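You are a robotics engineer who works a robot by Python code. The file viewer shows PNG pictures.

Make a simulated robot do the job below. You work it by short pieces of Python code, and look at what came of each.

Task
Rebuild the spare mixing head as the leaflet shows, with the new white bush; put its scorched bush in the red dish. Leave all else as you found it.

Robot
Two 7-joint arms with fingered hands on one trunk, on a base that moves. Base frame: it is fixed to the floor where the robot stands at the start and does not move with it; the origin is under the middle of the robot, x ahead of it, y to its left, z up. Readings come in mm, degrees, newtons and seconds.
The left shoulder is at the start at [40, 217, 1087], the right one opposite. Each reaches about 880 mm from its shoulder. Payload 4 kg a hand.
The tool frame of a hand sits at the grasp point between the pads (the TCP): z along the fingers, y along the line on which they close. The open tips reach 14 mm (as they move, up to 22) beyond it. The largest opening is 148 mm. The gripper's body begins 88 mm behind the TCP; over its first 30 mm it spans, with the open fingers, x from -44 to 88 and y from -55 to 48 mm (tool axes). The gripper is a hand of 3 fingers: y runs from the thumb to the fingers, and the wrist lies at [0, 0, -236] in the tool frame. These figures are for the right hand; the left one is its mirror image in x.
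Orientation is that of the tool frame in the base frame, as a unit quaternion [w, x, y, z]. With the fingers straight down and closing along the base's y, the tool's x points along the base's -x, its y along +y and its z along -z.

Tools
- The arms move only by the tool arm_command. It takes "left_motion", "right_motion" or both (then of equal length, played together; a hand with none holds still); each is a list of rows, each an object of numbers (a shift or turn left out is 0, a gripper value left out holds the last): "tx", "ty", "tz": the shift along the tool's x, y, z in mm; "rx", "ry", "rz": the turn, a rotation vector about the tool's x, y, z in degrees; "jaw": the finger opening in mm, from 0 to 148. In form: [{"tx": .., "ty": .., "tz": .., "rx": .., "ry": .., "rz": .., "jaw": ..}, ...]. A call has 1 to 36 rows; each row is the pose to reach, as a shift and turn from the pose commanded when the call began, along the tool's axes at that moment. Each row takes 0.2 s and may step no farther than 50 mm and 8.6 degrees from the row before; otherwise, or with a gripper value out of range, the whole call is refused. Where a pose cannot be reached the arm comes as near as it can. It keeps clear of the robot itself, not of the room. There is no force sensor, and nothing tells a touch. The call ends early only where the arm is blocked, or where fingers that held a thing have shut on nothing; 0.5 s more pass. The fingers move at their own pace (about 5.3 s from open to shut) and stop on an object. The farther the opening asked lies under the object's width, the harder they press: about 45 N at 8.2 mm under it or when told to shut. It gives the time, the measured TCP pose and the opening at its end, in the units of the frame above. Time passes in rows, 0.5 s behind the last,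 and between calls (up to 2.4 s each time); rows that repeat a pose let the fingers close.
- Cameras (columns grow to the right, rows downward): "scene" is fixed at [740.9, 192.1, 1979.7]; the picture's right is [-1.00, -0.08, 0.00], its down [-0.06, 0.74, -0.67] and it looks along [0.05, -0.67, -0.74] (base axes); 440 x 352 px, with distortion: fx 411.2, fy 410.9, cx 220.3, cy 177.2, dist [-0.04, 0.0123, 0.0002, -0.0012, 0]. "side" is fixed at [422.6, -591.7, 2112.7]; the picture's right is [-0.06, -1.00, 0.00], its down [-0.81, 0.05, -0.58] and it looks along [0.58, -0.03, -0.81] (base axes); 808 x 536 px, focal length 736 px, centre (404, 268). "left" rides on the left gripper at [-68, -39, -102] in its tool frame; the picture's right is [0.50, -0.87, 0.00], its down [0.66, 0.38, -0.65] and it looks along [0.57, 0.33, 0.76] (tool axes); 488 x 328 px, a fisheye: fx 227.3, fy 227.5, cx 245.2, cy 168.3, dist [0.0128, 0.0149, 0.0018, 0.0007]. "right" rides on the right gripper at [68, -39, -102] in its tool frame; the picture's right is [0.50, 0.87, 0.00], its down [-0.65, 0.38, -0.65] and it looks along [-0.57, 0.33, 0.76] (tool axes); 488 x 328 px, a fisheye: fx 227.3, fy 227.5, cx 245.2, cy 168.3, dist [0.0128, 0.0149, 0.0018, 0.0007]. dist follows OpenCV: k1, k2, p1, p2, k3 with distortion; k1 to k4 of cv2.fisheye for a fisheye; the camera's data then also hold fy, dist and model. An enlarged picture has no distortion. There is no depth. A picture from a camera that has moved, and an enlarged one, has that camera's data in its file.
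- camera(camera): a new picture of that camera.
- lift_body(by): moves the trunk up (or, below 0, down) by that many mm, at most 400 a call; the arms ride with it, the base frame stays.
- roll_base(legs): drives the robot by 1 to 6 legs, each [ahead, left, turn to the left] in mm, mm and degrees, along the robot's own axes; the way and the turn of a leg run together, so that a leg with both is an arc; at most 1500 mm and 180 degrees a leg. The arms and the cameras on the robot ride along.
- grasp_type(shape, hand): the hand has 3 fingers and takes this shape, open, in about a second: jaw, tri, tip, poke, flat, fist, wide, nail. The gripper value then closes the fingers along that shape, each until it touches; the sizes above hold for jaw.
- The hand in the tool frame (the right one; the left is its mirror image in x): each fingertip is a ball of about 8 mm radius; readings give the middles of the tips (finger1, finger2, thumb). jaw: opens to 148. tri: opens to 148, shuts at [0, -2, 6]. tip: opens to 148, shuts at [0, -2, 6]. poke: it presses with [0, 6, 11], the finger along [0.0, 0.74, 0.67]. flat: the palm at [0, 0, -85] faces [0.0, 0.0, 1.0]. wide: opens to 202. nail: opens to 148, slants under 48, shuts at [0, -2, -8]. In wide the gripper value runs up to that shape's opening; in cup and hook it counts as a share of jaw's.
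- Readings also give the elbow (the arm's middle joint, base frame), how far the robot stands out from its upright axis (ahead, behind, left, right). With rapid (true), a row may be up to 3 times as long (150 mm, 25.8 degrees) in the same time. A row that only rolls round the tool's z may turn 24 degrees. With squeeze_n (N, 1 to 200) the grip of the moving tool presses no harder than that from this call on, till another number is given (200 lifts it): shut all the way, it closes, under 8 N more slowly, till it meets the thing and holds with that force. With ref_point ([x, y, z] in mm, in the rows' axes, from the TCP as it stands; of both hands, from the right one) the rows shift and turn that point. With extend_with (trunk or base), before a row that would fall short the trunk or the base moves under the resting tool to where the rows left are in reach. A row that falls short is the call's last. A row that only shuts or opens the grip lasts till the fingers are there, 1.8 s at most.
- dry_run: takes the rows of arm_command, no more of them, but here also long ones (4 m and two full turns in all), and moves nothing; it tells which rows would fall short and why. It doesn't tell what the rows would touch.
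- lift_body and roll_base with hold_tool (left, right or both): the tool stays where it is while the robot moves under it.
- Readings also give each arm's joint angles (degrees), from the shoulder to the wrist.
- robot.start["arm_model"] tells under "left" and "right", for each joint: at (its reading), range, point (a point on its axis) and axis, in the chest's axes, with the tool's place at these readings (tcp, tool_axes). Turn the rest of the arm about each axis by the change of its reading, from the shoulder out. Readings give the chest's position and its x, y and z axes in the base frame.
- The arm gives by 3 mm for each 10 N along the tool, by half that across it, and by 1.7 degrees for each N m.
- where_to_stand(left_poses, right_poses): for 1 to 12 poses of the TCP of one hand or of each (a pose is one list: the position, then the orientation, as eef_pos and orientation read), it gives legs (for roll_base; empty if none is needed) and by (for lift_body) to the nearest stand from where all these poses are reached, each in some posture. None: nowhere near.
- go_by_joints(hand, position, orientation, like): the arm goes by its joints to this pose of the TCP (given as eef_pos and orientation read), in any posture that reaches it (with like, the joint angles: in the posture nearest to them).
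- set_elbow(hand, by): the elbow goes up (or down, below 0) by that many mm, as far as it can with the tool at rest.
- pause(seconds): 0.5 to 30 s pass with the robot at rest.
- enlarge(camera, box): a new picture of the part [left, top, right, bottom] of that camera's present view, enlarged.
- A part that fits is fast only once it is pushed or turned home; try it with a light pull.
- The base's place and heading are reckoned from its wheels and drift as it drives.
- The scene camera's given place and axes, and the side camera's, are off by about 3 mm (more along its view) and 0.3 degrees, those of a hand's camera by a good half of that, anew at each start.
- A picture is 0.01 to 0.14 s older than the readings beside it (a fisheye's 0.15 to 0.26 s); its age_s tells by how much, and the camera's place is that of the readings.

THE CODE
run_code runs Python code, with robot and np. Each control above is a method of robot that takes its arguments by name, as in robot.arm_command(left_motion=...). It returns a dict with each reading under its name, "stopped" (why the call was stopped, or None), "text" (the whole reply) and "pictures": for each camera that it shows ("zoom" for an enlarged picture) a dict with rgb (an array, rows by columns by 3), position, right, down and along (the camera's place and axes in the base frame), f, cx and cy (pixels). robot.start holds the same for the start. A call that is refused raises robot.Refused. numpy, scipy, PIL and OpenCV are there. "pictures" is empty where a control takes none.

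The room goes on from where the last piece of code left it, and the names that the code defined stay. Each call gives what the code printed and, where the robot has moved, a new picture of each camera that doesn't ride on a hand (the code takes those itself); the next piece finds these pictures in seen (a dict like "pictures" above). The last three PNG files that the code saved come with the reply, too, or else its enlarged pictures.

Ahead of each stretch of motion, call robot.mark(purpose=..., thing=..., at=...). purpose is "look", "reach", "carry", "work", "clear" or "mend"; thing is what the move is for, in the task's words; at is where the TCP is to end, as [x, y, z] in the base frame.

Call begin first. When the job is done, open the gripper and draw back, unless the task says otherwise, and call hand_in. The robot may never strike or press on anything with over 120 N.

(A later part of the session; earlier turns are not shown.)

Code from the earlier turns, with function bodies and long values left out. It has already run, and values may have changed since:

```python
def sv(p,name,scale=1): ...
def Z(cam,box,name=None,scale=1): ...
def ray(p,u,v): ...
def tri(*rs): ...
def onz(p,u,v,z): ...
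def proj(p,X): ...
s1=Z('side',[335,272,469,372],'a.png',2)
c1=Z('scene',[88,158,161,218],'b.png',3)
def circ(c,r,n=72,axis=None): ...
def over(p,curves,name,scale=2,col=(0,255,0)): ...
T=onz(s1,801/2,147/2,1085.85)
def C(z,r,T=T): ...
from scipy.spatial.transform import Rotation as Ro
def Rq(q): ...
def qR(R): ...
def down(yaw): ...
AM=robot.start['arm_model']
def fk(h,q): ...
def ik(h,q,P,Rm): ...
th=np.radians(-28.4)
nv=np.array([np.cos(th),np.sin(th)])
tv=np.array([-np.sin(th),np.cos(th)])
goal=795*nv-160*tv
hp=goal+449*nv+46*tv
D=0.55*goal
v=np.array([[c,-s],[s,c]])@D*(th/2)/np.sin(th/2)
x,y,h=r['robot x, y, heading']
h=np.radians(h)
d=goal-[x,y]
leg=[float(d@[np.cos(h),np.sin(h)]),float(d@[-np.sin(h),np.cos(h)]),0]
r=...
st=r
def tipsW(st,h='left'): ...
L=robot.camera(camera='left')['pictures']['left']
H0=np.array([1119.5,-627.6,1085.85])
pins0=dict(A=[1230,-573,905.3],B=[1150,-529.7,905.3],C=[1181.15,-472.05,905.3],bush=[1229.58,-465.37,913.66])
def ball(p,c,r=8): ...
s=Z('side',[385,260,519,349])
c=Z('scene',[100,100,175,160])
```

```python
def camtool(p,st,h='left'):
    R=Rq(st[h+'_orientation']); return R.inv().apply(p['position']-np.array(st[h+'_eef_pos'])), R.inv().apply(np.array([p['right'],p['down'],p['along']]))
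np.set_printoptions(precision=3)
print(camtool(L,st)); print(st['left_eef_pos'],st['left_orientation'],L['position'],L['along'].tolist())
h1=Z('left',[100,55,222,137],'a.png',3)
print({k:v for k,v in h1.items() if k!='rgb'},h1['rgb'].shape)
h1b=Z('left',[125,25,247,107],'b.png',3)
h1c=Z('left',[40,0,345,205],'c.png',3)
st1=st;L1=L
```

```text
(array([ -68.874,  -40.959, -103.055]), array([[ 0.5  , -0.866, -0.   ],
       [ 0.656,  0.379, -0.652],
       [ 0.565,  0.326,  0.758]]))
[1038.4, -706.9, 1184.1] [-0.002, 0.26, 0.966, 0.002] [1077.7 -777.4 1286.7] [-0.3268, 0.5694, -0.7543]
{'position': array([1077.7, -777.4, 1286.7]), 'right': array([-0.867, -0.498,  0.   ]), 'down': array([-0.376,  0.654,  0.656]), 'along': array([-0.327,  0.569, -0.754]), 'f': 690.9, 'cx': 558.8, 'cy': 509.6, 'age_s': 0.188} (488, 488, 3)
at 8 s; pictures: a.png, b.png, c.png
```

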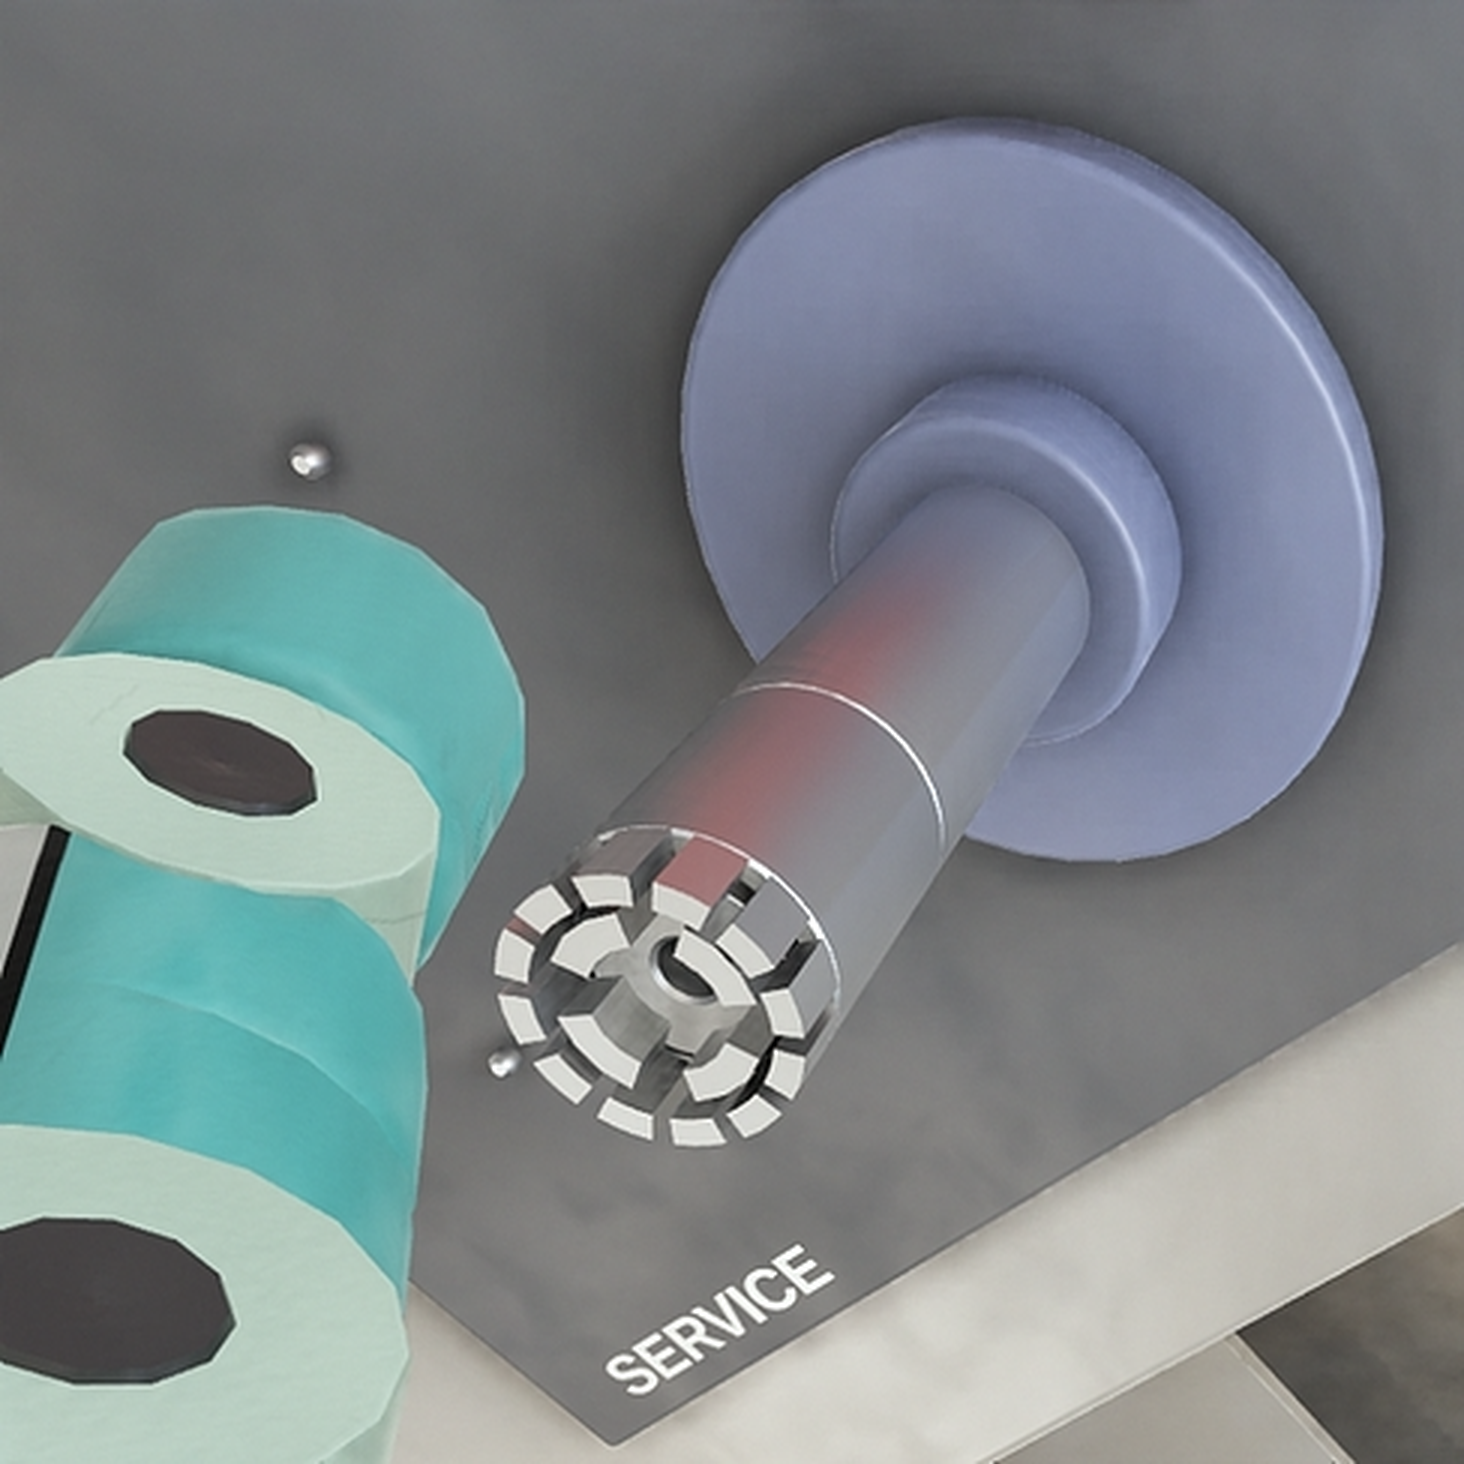

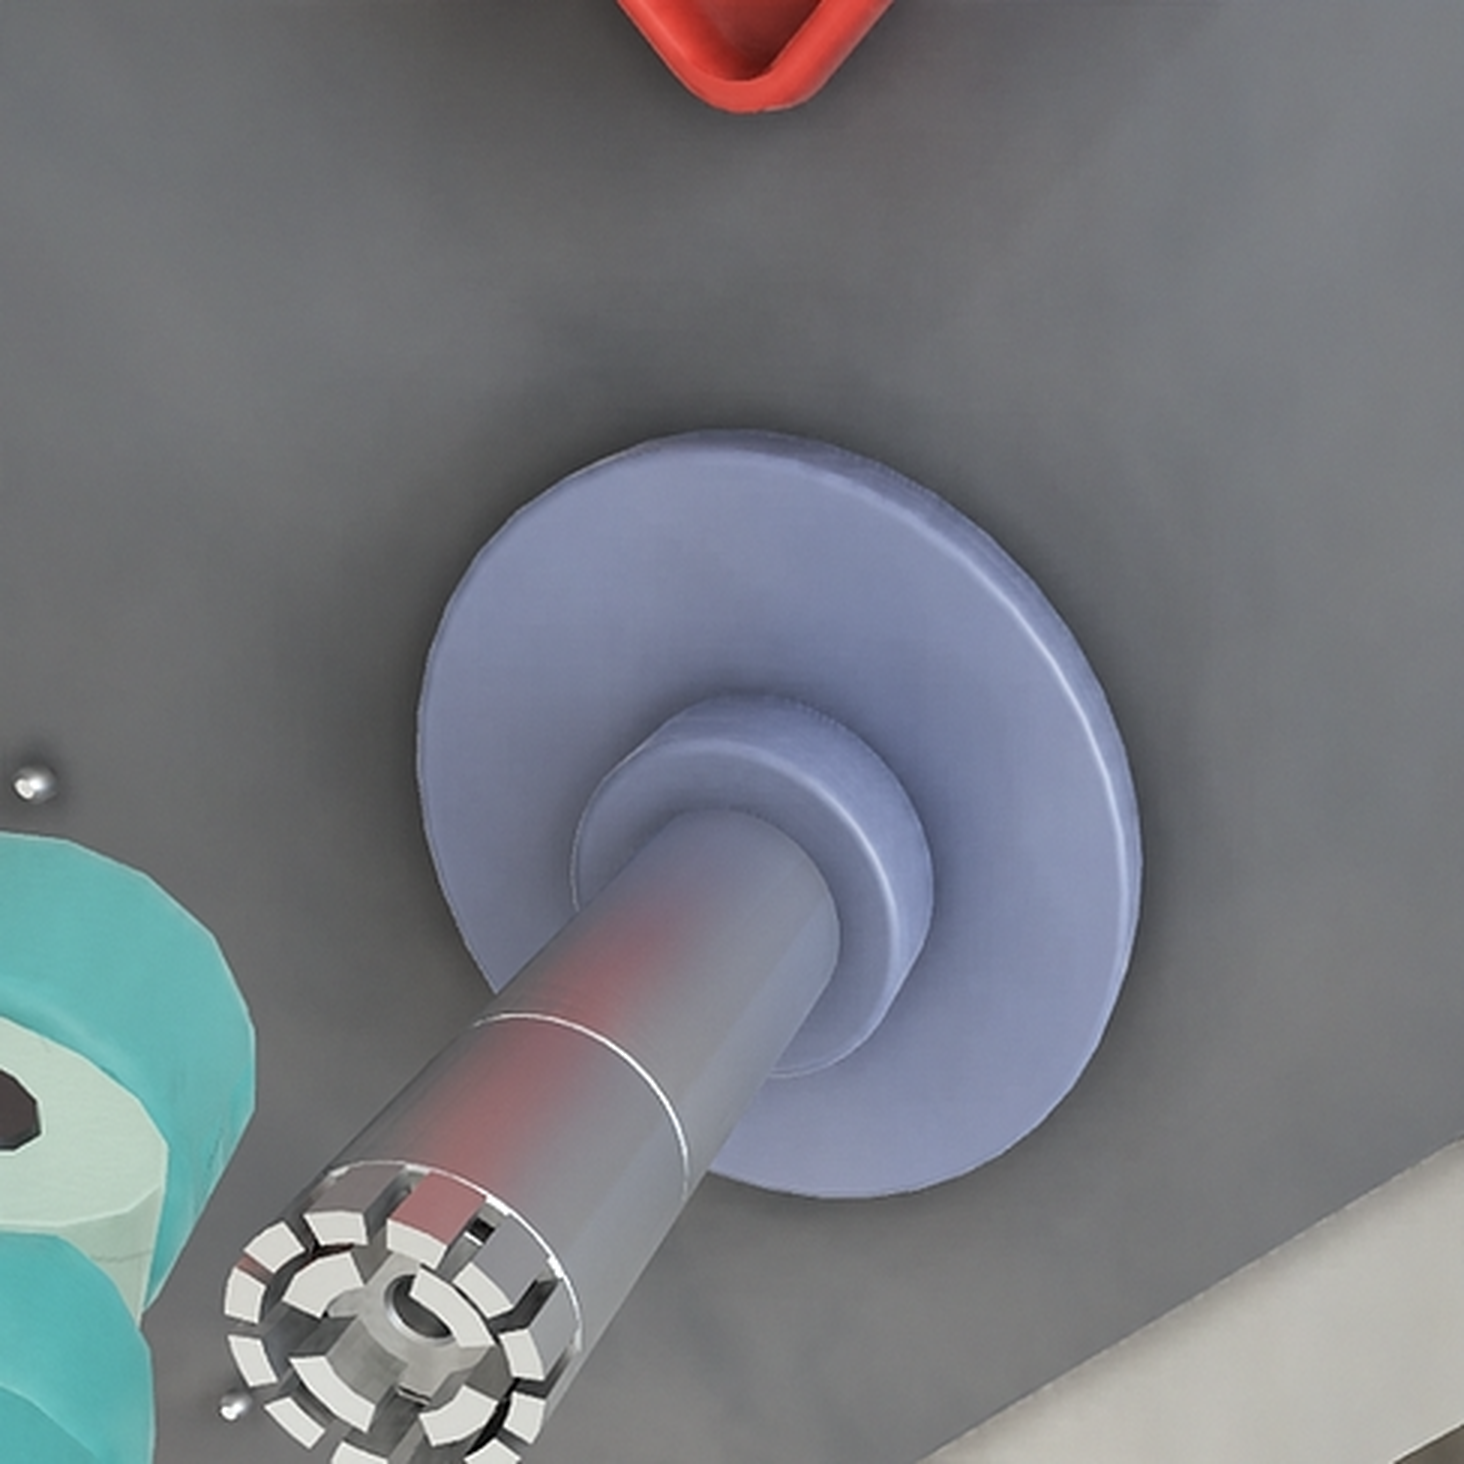

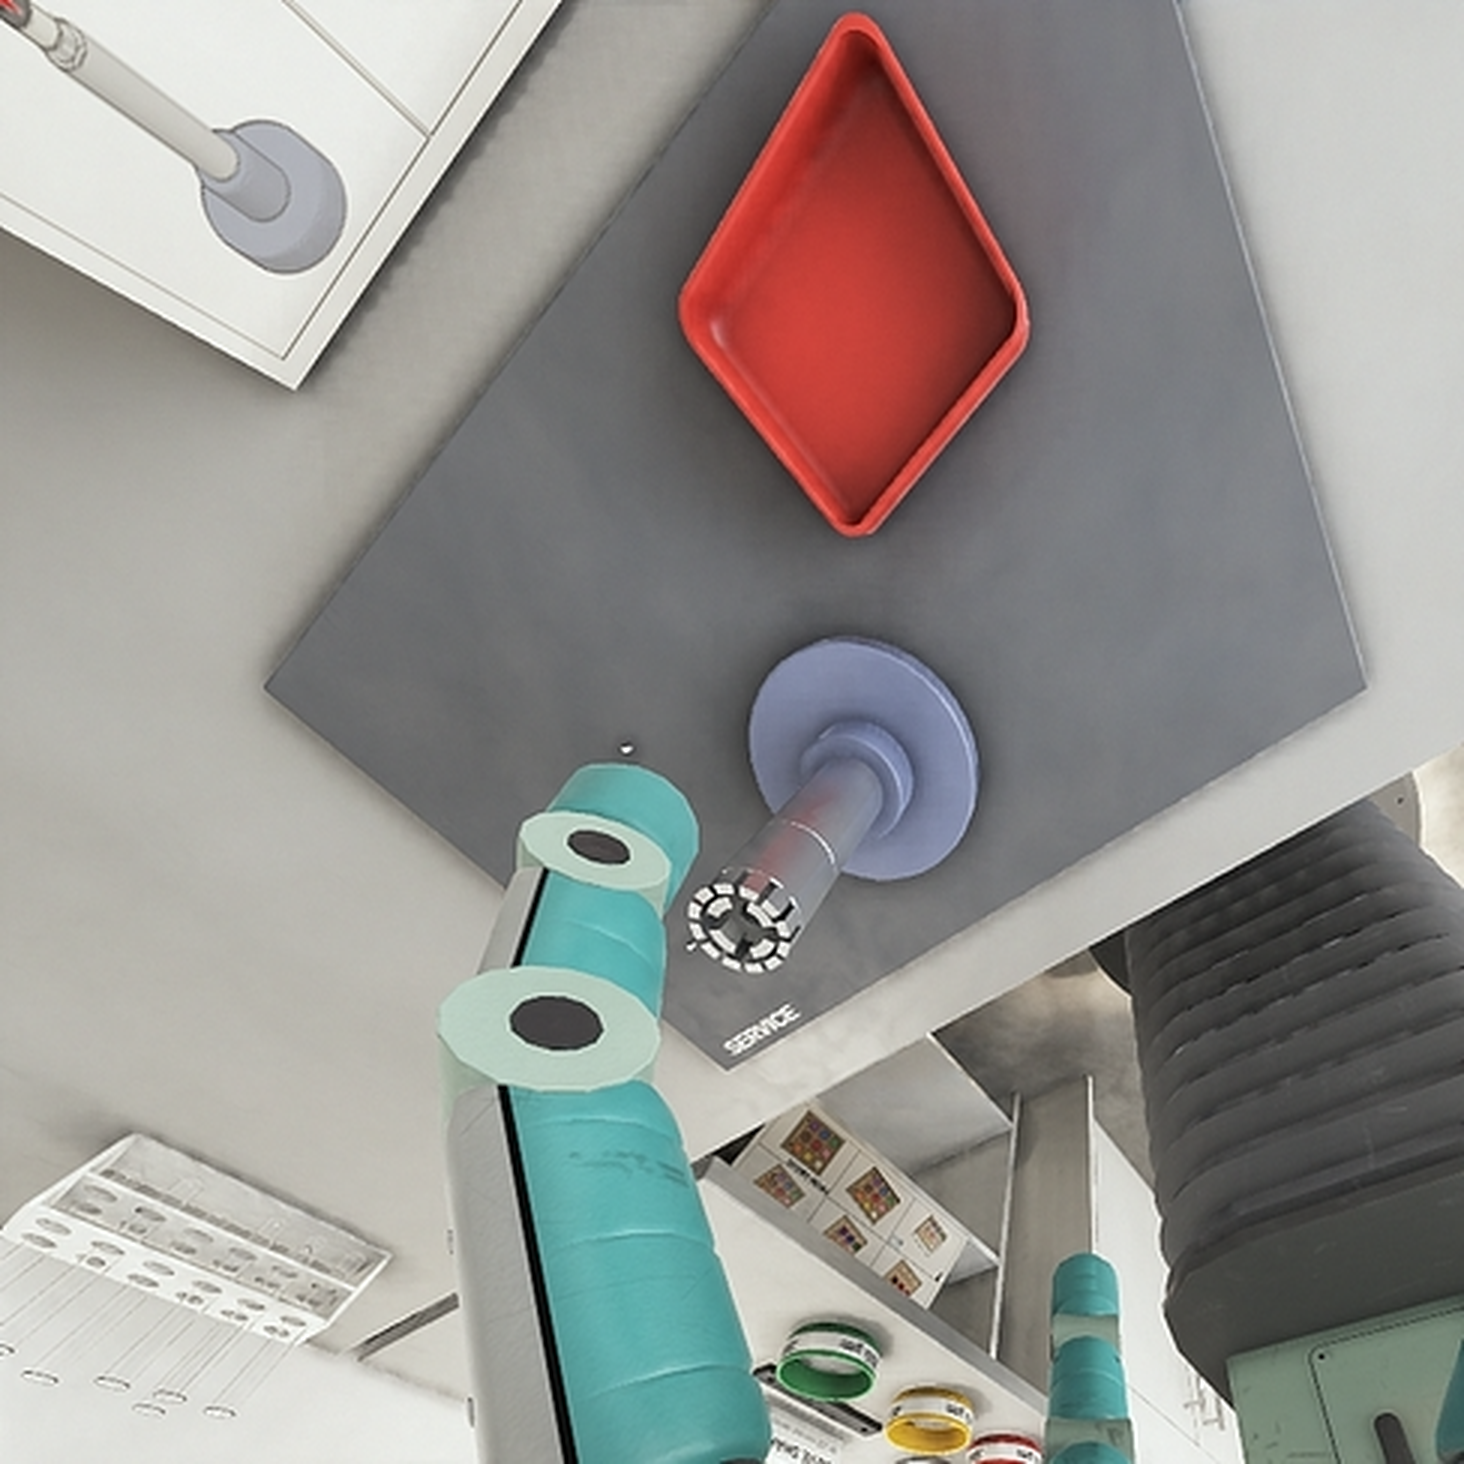

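```python
from scipy.optimize import least_squares
def adj(p,dx):
    q=dict(p); R=Ro.from_rotvec(np.radians(dx[3:6])); q['position']=np.array(p['position'])+dx[:3]
    for k in ('right','down','along'): q[k]=R.apply(np.array(p[k]))
    return q
obs=[(h1,(651,1006),H0),(h1,(302,465),pins0['A']),(h1,(498,1068),pins0['C']),(h1c,(264,687),[1384.7,-510.6,900]),(h1c,(1366,687),[923,-783.2,900]),(h1c,(726,1070),[1141.6,-379.1,900]),(h1c,(296,390),[1363.6,-643.85,895.4])]
f=lambda x:np.concatenate([proj(adj(p,x),np.array(X))[0]-np.array(uv)/3 for p,uv,X in obs])
o=least_squares(f,np.zeros(6));print(o.x,o.fun)
print(onz(h1,651/3,1006/3,1085.85))
k1=Z('left',[60,70,160,170]);k2=Z('left',[335,70,435,170]);k3=Z('left',[208,210,290,292])
for k,n in ((k1,'a'),(k2,'b'),(k3,'c')): over(k,[tipsW(st)],n+'.png',2)
```

```text
[ 0.675 13.118 -4.185 -0.563 -0.173  0.505] [ 0.312  0.222 -0.626 -1.211 -0.765  0.885  2.594  1.643 -0.259 -0.001 -0.213  0.192  0.026 -1.141]
[1120.707 -635.358 1085.85 ]
at 8 s; pictures: a.png, b.png, c.png
```

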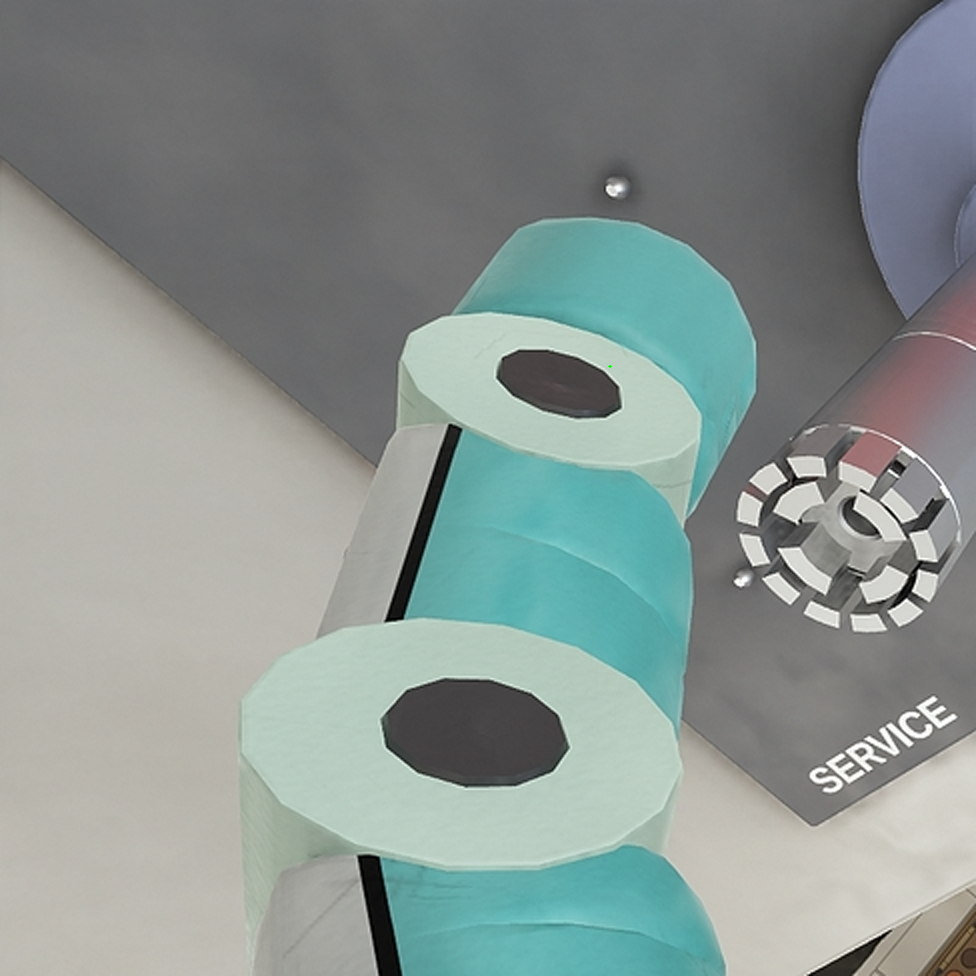

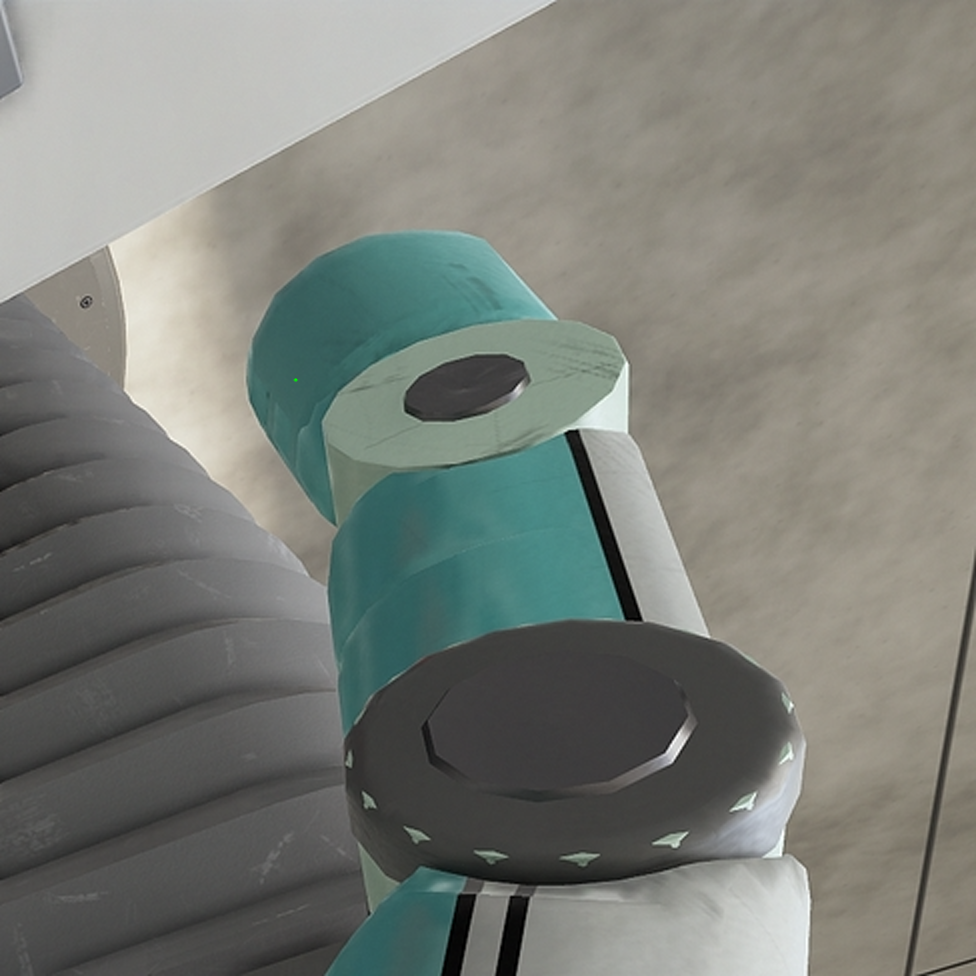

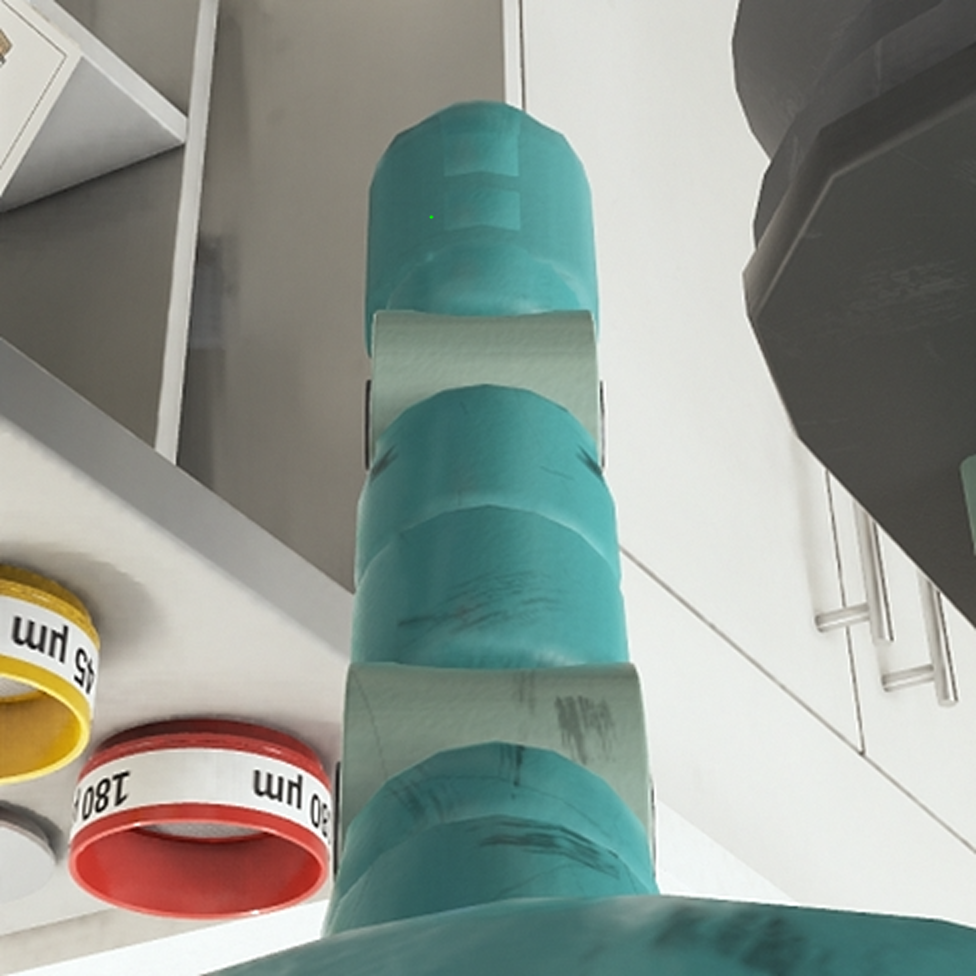

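```python
CT0=dict(position=np.array([-68.,-39.26,-102.]),right=np.array([.5,-np.sqrt(3)/2,0]))
al=np.array([0.565,0.3262,0.758]);al/=np.linalg.norm(al);CT0['along']=al;CT0['down']=np.cross(al,CT0['right'])
def intool(p,ct):
    q=dict(p);q.update(ct);return q
def fp(az,rho,z,w):
    a=np.radians(az);return np.array([rho*np.cos(a)-w*np.sin(a),rho*np.sin(a)+w*np.cos(a),z])
def res(x):
    ct=adj(CT0,x[:6]);r1,z1,w1,r2,z2,w2=x[6:]
    O=[(k1,(559,383),fp(150,r1,z1,w1)),(k2,(467,387),fp(270,r1,z1,-w1)),(k3,(366,425),fp(30,r1,z1,w1)),(k3,(605,425),fp(30,r1,z1,-w1)),(k1,(475,732),fp(150,r2,z2,w2)),(k3,(335,820),fp(30,r2,z2,w2)),(k3,(657,820),fp(30,r2,z2,-w2))]
    e=[(proj(intool(p,ct),X)[0]-np.array(uv)/2)/1.0 for p,uv,X in O]
    return np.r_[np.concatenate(e),x[:3]/2,x[3:6]/0.2]
o=least_squares(res,np.r_[np.zeros(6),80,-10,9,70,-40,10]);print(o.x,o.fun,np.sqrt(np.diag(np.linalg.inv(o.jac.T@o.jac))))
print(adj(CT0,o.x[:6]))
```

```text
[ -1.28    2.407   0.     -0.26    0.38    0.118  77.47  -17.247   8.668  66.063 -48.355   9.43 ] [-0.964 -0.116 -0.631  0.479  0.363 -0.162  0.771 -0.22   0.627 -0.833  0.236  0.514 -0.537  0.487 -0.64   1.203  0.    -1.299  1.899  0.588] [1.772 0.981 2.    0.11  0.088 0.075 1.981 2.957 0.238 1.688 2.431 0.252]
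{'position': array([ -69.28 ,  -36.853, -102.   ]), 'right': array([ 0.502, -0.865,  0.001]), 'along': array([0.569, 0.331, 0.753]), 'down': array([ 0.651,  0.377, -0.658])}
at 8 s; pictures: none, as the robot has not moved
```

```python
HE=o.x[:6].copy()
def toolpose(p):
    # tool pose that belongs to a hand picture's reported camera pose
    Mw=np.array([p['right'],p['down'],p['along']]).T; Mt=np.array([CT0['right'],CT0['down'],CT0['along']]).T
    R=Ro.from_matrix(Mw@Mt.T); return np.array(p['position'])-R.apply(CT0['position']),R
def fix(p,he=None):
    P,R=toolpose(p); ct=adj(CT0,HE if he is None else he); q=dict(p)
    q['position']=P+R.apply(ct['position'])
    for k in ('right','down','along'): q[k]=R.apply(ct[k])
    return q
He=onz(fix(h1),651/3,1006/3,1087);print(He)
cmdP,cmdR=toolpose(h1); print(cmdP,cmdR.as_euler('zyx',degrees=True))
LOG=[]
def send(Ps,Rs=None,jaws=None,**kw):
    global cmdP,cmdR,st
    rows=[]
    for i,P in enumerate(Ps):
        d=cmdR.inv().apply(np.array(P,float)-cmdP); row=dict(tx=float(d[0]),ty=float(d[1]),tz=float(d[2]))
        if Rs is not None:
            rv=(cmdR.inv()*Rs[i]).as_rotvec(degrees=True); row.update(rx=float(rv[0]),ry=float(rv[1]),rz=float(rv[2]))
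        if jaws is not None:
            j=jaws[i] if hasattr(jaws,'__len__') else jaws
            if j is not None: row['jaw']=float(j)
        rows.append(row)
    st=robot.arm_command(left_motion=rows,**kw)
    cmdP=np.array(Ps[-1],float)
    if Rs is not None: cmdR=Rs[-1]
    rep()
    if st['stopped']: print('STOPPED',st['stopped'],st['text'][:400])
    return st
def rep():
    global LP
    LP=robot.camera(camera='left')['pictures']['left']; P,R=toolpose(LP)
    LOG.append((cmdP.copy(),cmdR,st,LP))
    print('t',st['t'],'cmd',cmdP.round(2),'read',st['left_eef_pos'],'campose',P.round(2),'zaxis',R.apply([0,0,1]).round(4),'w',st['left_grip_width'],'tips',st['left_fingertips'],'chest',st['chest position'])
def ease(n): 
    t=np.arange(1,n+1)/n; return t*t*(3-2*t)
def line(P,n,R=None,jaw=None,**kw):
    s=ease(n); P=np.array(P,float); Ps=[cmdP+(P-cmdP)*k for k in s]
    Rs=None
    if R is not None:
        rv=(cmdR.inv()*R).as_rotvec(); Rs=[cmdR*Ro.from_rotvec(rv*k) for k in s]
    return send(Ps,Rs,jaw,**kw)
def mark(p,t,at): robot.mark(purpose=p,thing=t,at=[float(a) for a in at])
mark('reach','slotted outer sleeve of the mixing head',[He[0],He[1],1070])
line([He[0],He[1],1130],14,R=down(-33),jaw=52)
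h2=Z('left',[185,50,310,175],'a.png',3); st2=st
sv(LP,'b.png',2)
s3=Z('side',[335,235,469,324],'c.png',2)
```

```text
[1122.563 -632.746 1087.   ]
[1038.334 -708.816 1185.133] [-149.85    -0.16  -179.729]
t 12.2 cmd [1122.56 -632.75 1130.  ] read [1121.4, -629.0, 1131.1] campose [1121.59 -628.83 1131.4 ] zaxis [ 0.001  0.002 -1.   ] w 53.3 tips [[-30.2, 17.8, 5.5], [29.5, 16.7, 6.0], [-0.7, -34.3, 5.4]] chest [628.7, -522.6, 1186.0]
at 12 s; pictures: scene, side, a.png, b.png, c.png
```

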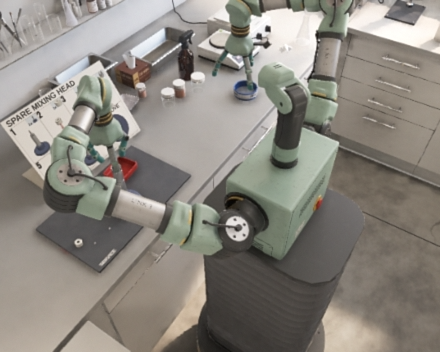

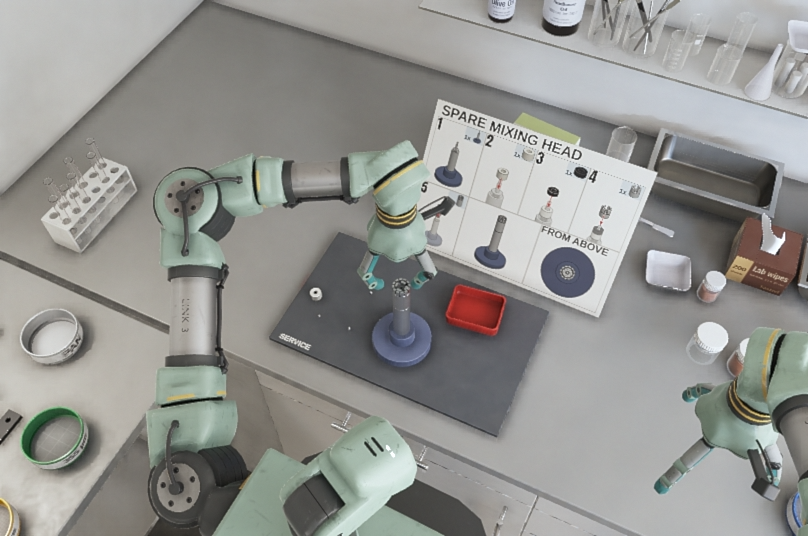

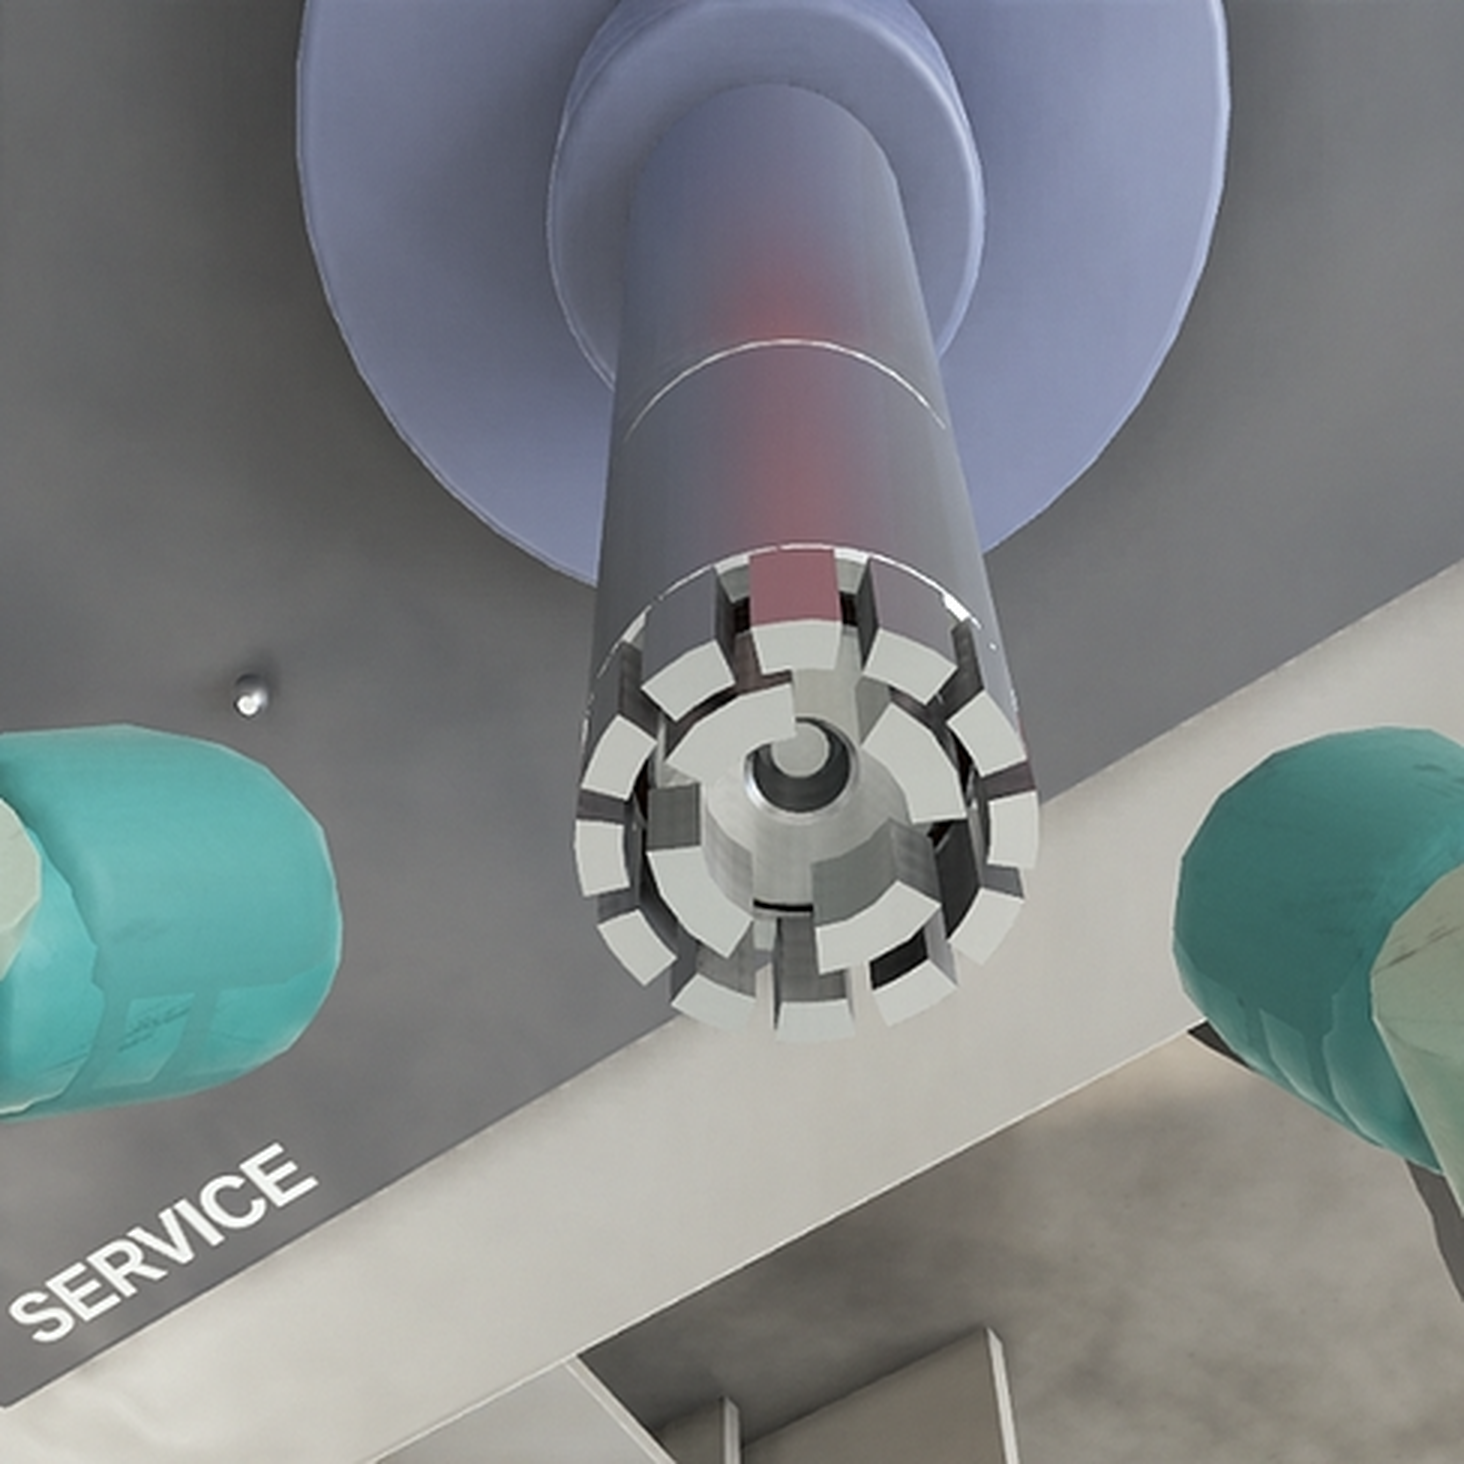

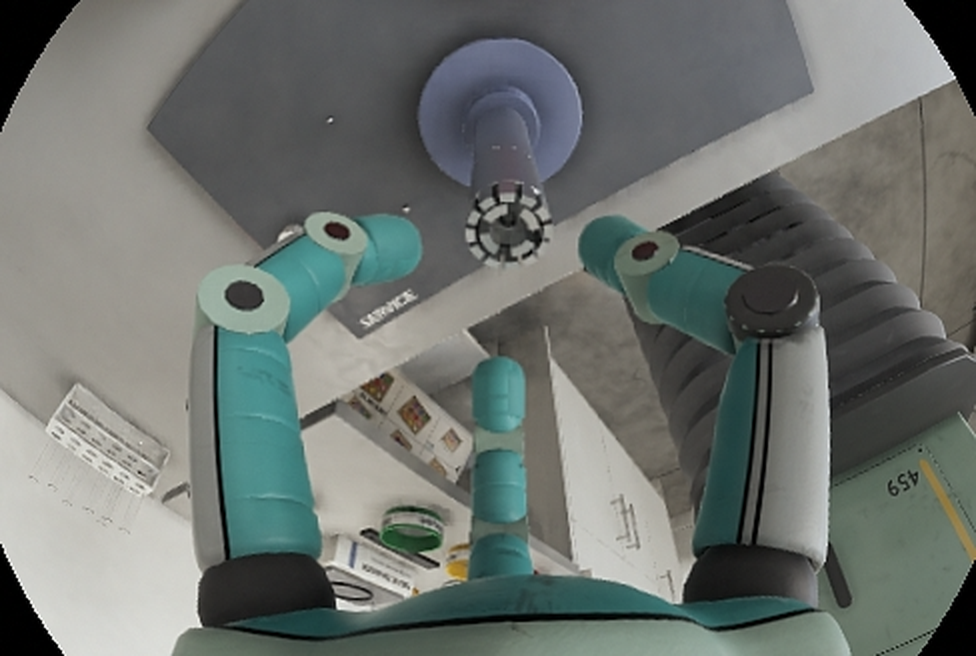

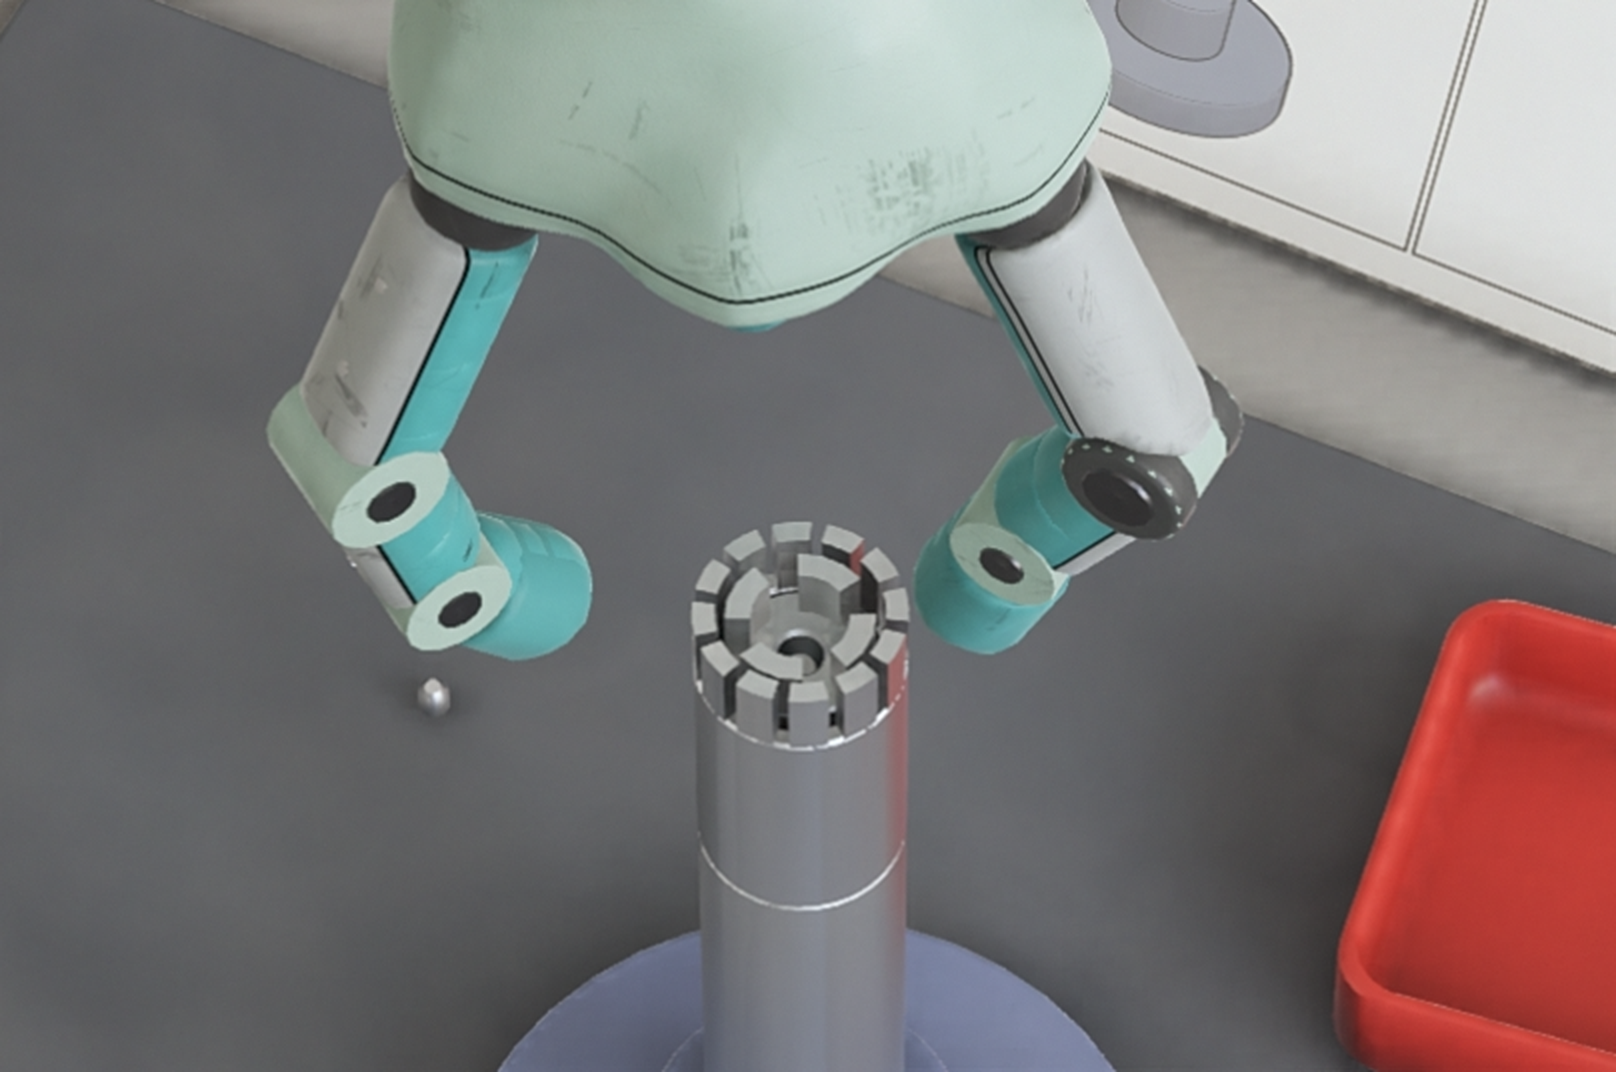

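```python
from scipy.ndimage import map_coordinates, gaussian_filter
def edges(p,pts3,w=4,minG=4,sign=0):
    g=gaussian_filter(p['rgb'].astype(float),(0.7,0.7,0))
    uv=proj(p,pts3); tg=np.gradient(uv,axis=0); tg/=np.linalg.norm(tg,axis=1)[:,None]+1e-9; nm=np.c_[tg[:,1],-tg[:,0]]
    s=np.arange(-w,w+.01,.1); out=[]
    for a,n in zip(uv,nm):
        q=a+s[:,None]*n-0.5
        if q.min()<1 or q[:,0].max()>g.shape[1]-2 or q[:,1].max()>g.shape[0]-2: continue
        pr=np.stack([map_coordinates(g[...,c],[q[:,1],q[:,0]],order=1) for c in range(3)],1)
        pr=gaussian_filter(pr,(4,0)); d=np.linalg.norm(np.gradient(pr,.1,axis=0),axis=1)/1.73; i=d.argmax()
        if d[i]>minG and 3<i<len(s)-4: out.append(a+s[i]*n)
    return np.array(out)
def backz(p,uv,z):
    d=((uv[:,0]-p['cx'])/p['f'])[:,None]*p['right']+((uv[:,1]-p['cy'])/p['f'])[:,None]*p['down']+p['along']
    return p['position']+d*((z-p['position'][2])/d[:,2])[:,None]
def arc(c,r,a0=0,a1=360,n=120):
    t=np.radians(np.linspace(a0,a1,n)); return np.array(c)+r*np.stack([np.cos(t),np.sin(t),0*t],1)
def fitc(p,c,r,free='r',a=(0,360),ws=(5,3,2),minG=4):
    c=np.array(c,float)
    for w in ws:
        uv=edges(p,arc(c,r,*a),w,minG)
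        def f(x):
            z,rr=(c[2],x[2]) if free=='r' else (x[2],r) if free=='z' else (c[2],r)
            return np.linalg.norm(backz(p,uv,z)[:,:2]-x[:2],axis=1)-rr
        o=least_squares(f,[c[0],c[1],r if free=='r' else c[2]],loss='cauchy',f_scale=.08)
        c[:2]=o.x[:2]
        if free=='r': r=o.x[2]
        elif free=='z': c[2]=o.x[2]
    return c,r,len(uv),float(np.median(abs(o.fun)))
a1=fitc(fix(h1),He,15); a2=fitc(fix(h2),onz(fix(h2),806/3,828/3,1087),15); a3=fitc(s1,T,15);a4=fitc(c1,onz(c1,508/3,158/3,1085.85),15)
print(a1,a2,a3,a4,sep='\n')
for p,a in ((fix(h1),a1),(fix(h2),a2)): print(fitc(p,a[0],15,'z',ws=(3,2)))
def rayto(p,X): d=np.array(X)-p['position']; return np.array(p['position']),d/np.linalg.norm(d)
print(tri(rayto(fix(h1),a1[0]),rayto(fix(h2),a2[0])))
c=a2[0];r=a2[1]
over(fix(h2),[circ(c,r),circ(c-[0,0,10.5],r),circ(c-[0,0,53],r),circ(c-[0,0,140],r),circ(c-[0,0,169],55)],'a.png',3)
h2w=Z('left',[60,0,420,230],'b.png',3)
h2p=Z('left',[120,40,230,150],'c.png',3)
```

```text
(array([1122.167, -631.532, 1087.   ]), np.float64(15.607766335929636), 106, 0.035497029646727185)
(array([1117.902, -630.481, 1087.   ]), np.float64(15.85743392608414), 91, 0.02791144164116588)
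(array([1116.456, -627.028, 1085.85 ]), np.float64(15.22595645231022), 108, 0.04297853272903307)
(array([1122.333, -629.474, 1085.85 ]), np.float64(15.301341774194029), 120, 0.08893414681802714)
(array([1120.535, -637.118, 1094.723]), 15, 106, 0.04871513860954302)
(array([1118.903, -631.658, 1090.701]), 15, 42, 0.03765234304505505)
(array([1120.423, -634.673, 1093.343]), [1.2908344418960571, 1.290834441896037])
at 12 s; pictures: a.png, b.png, c.png
```

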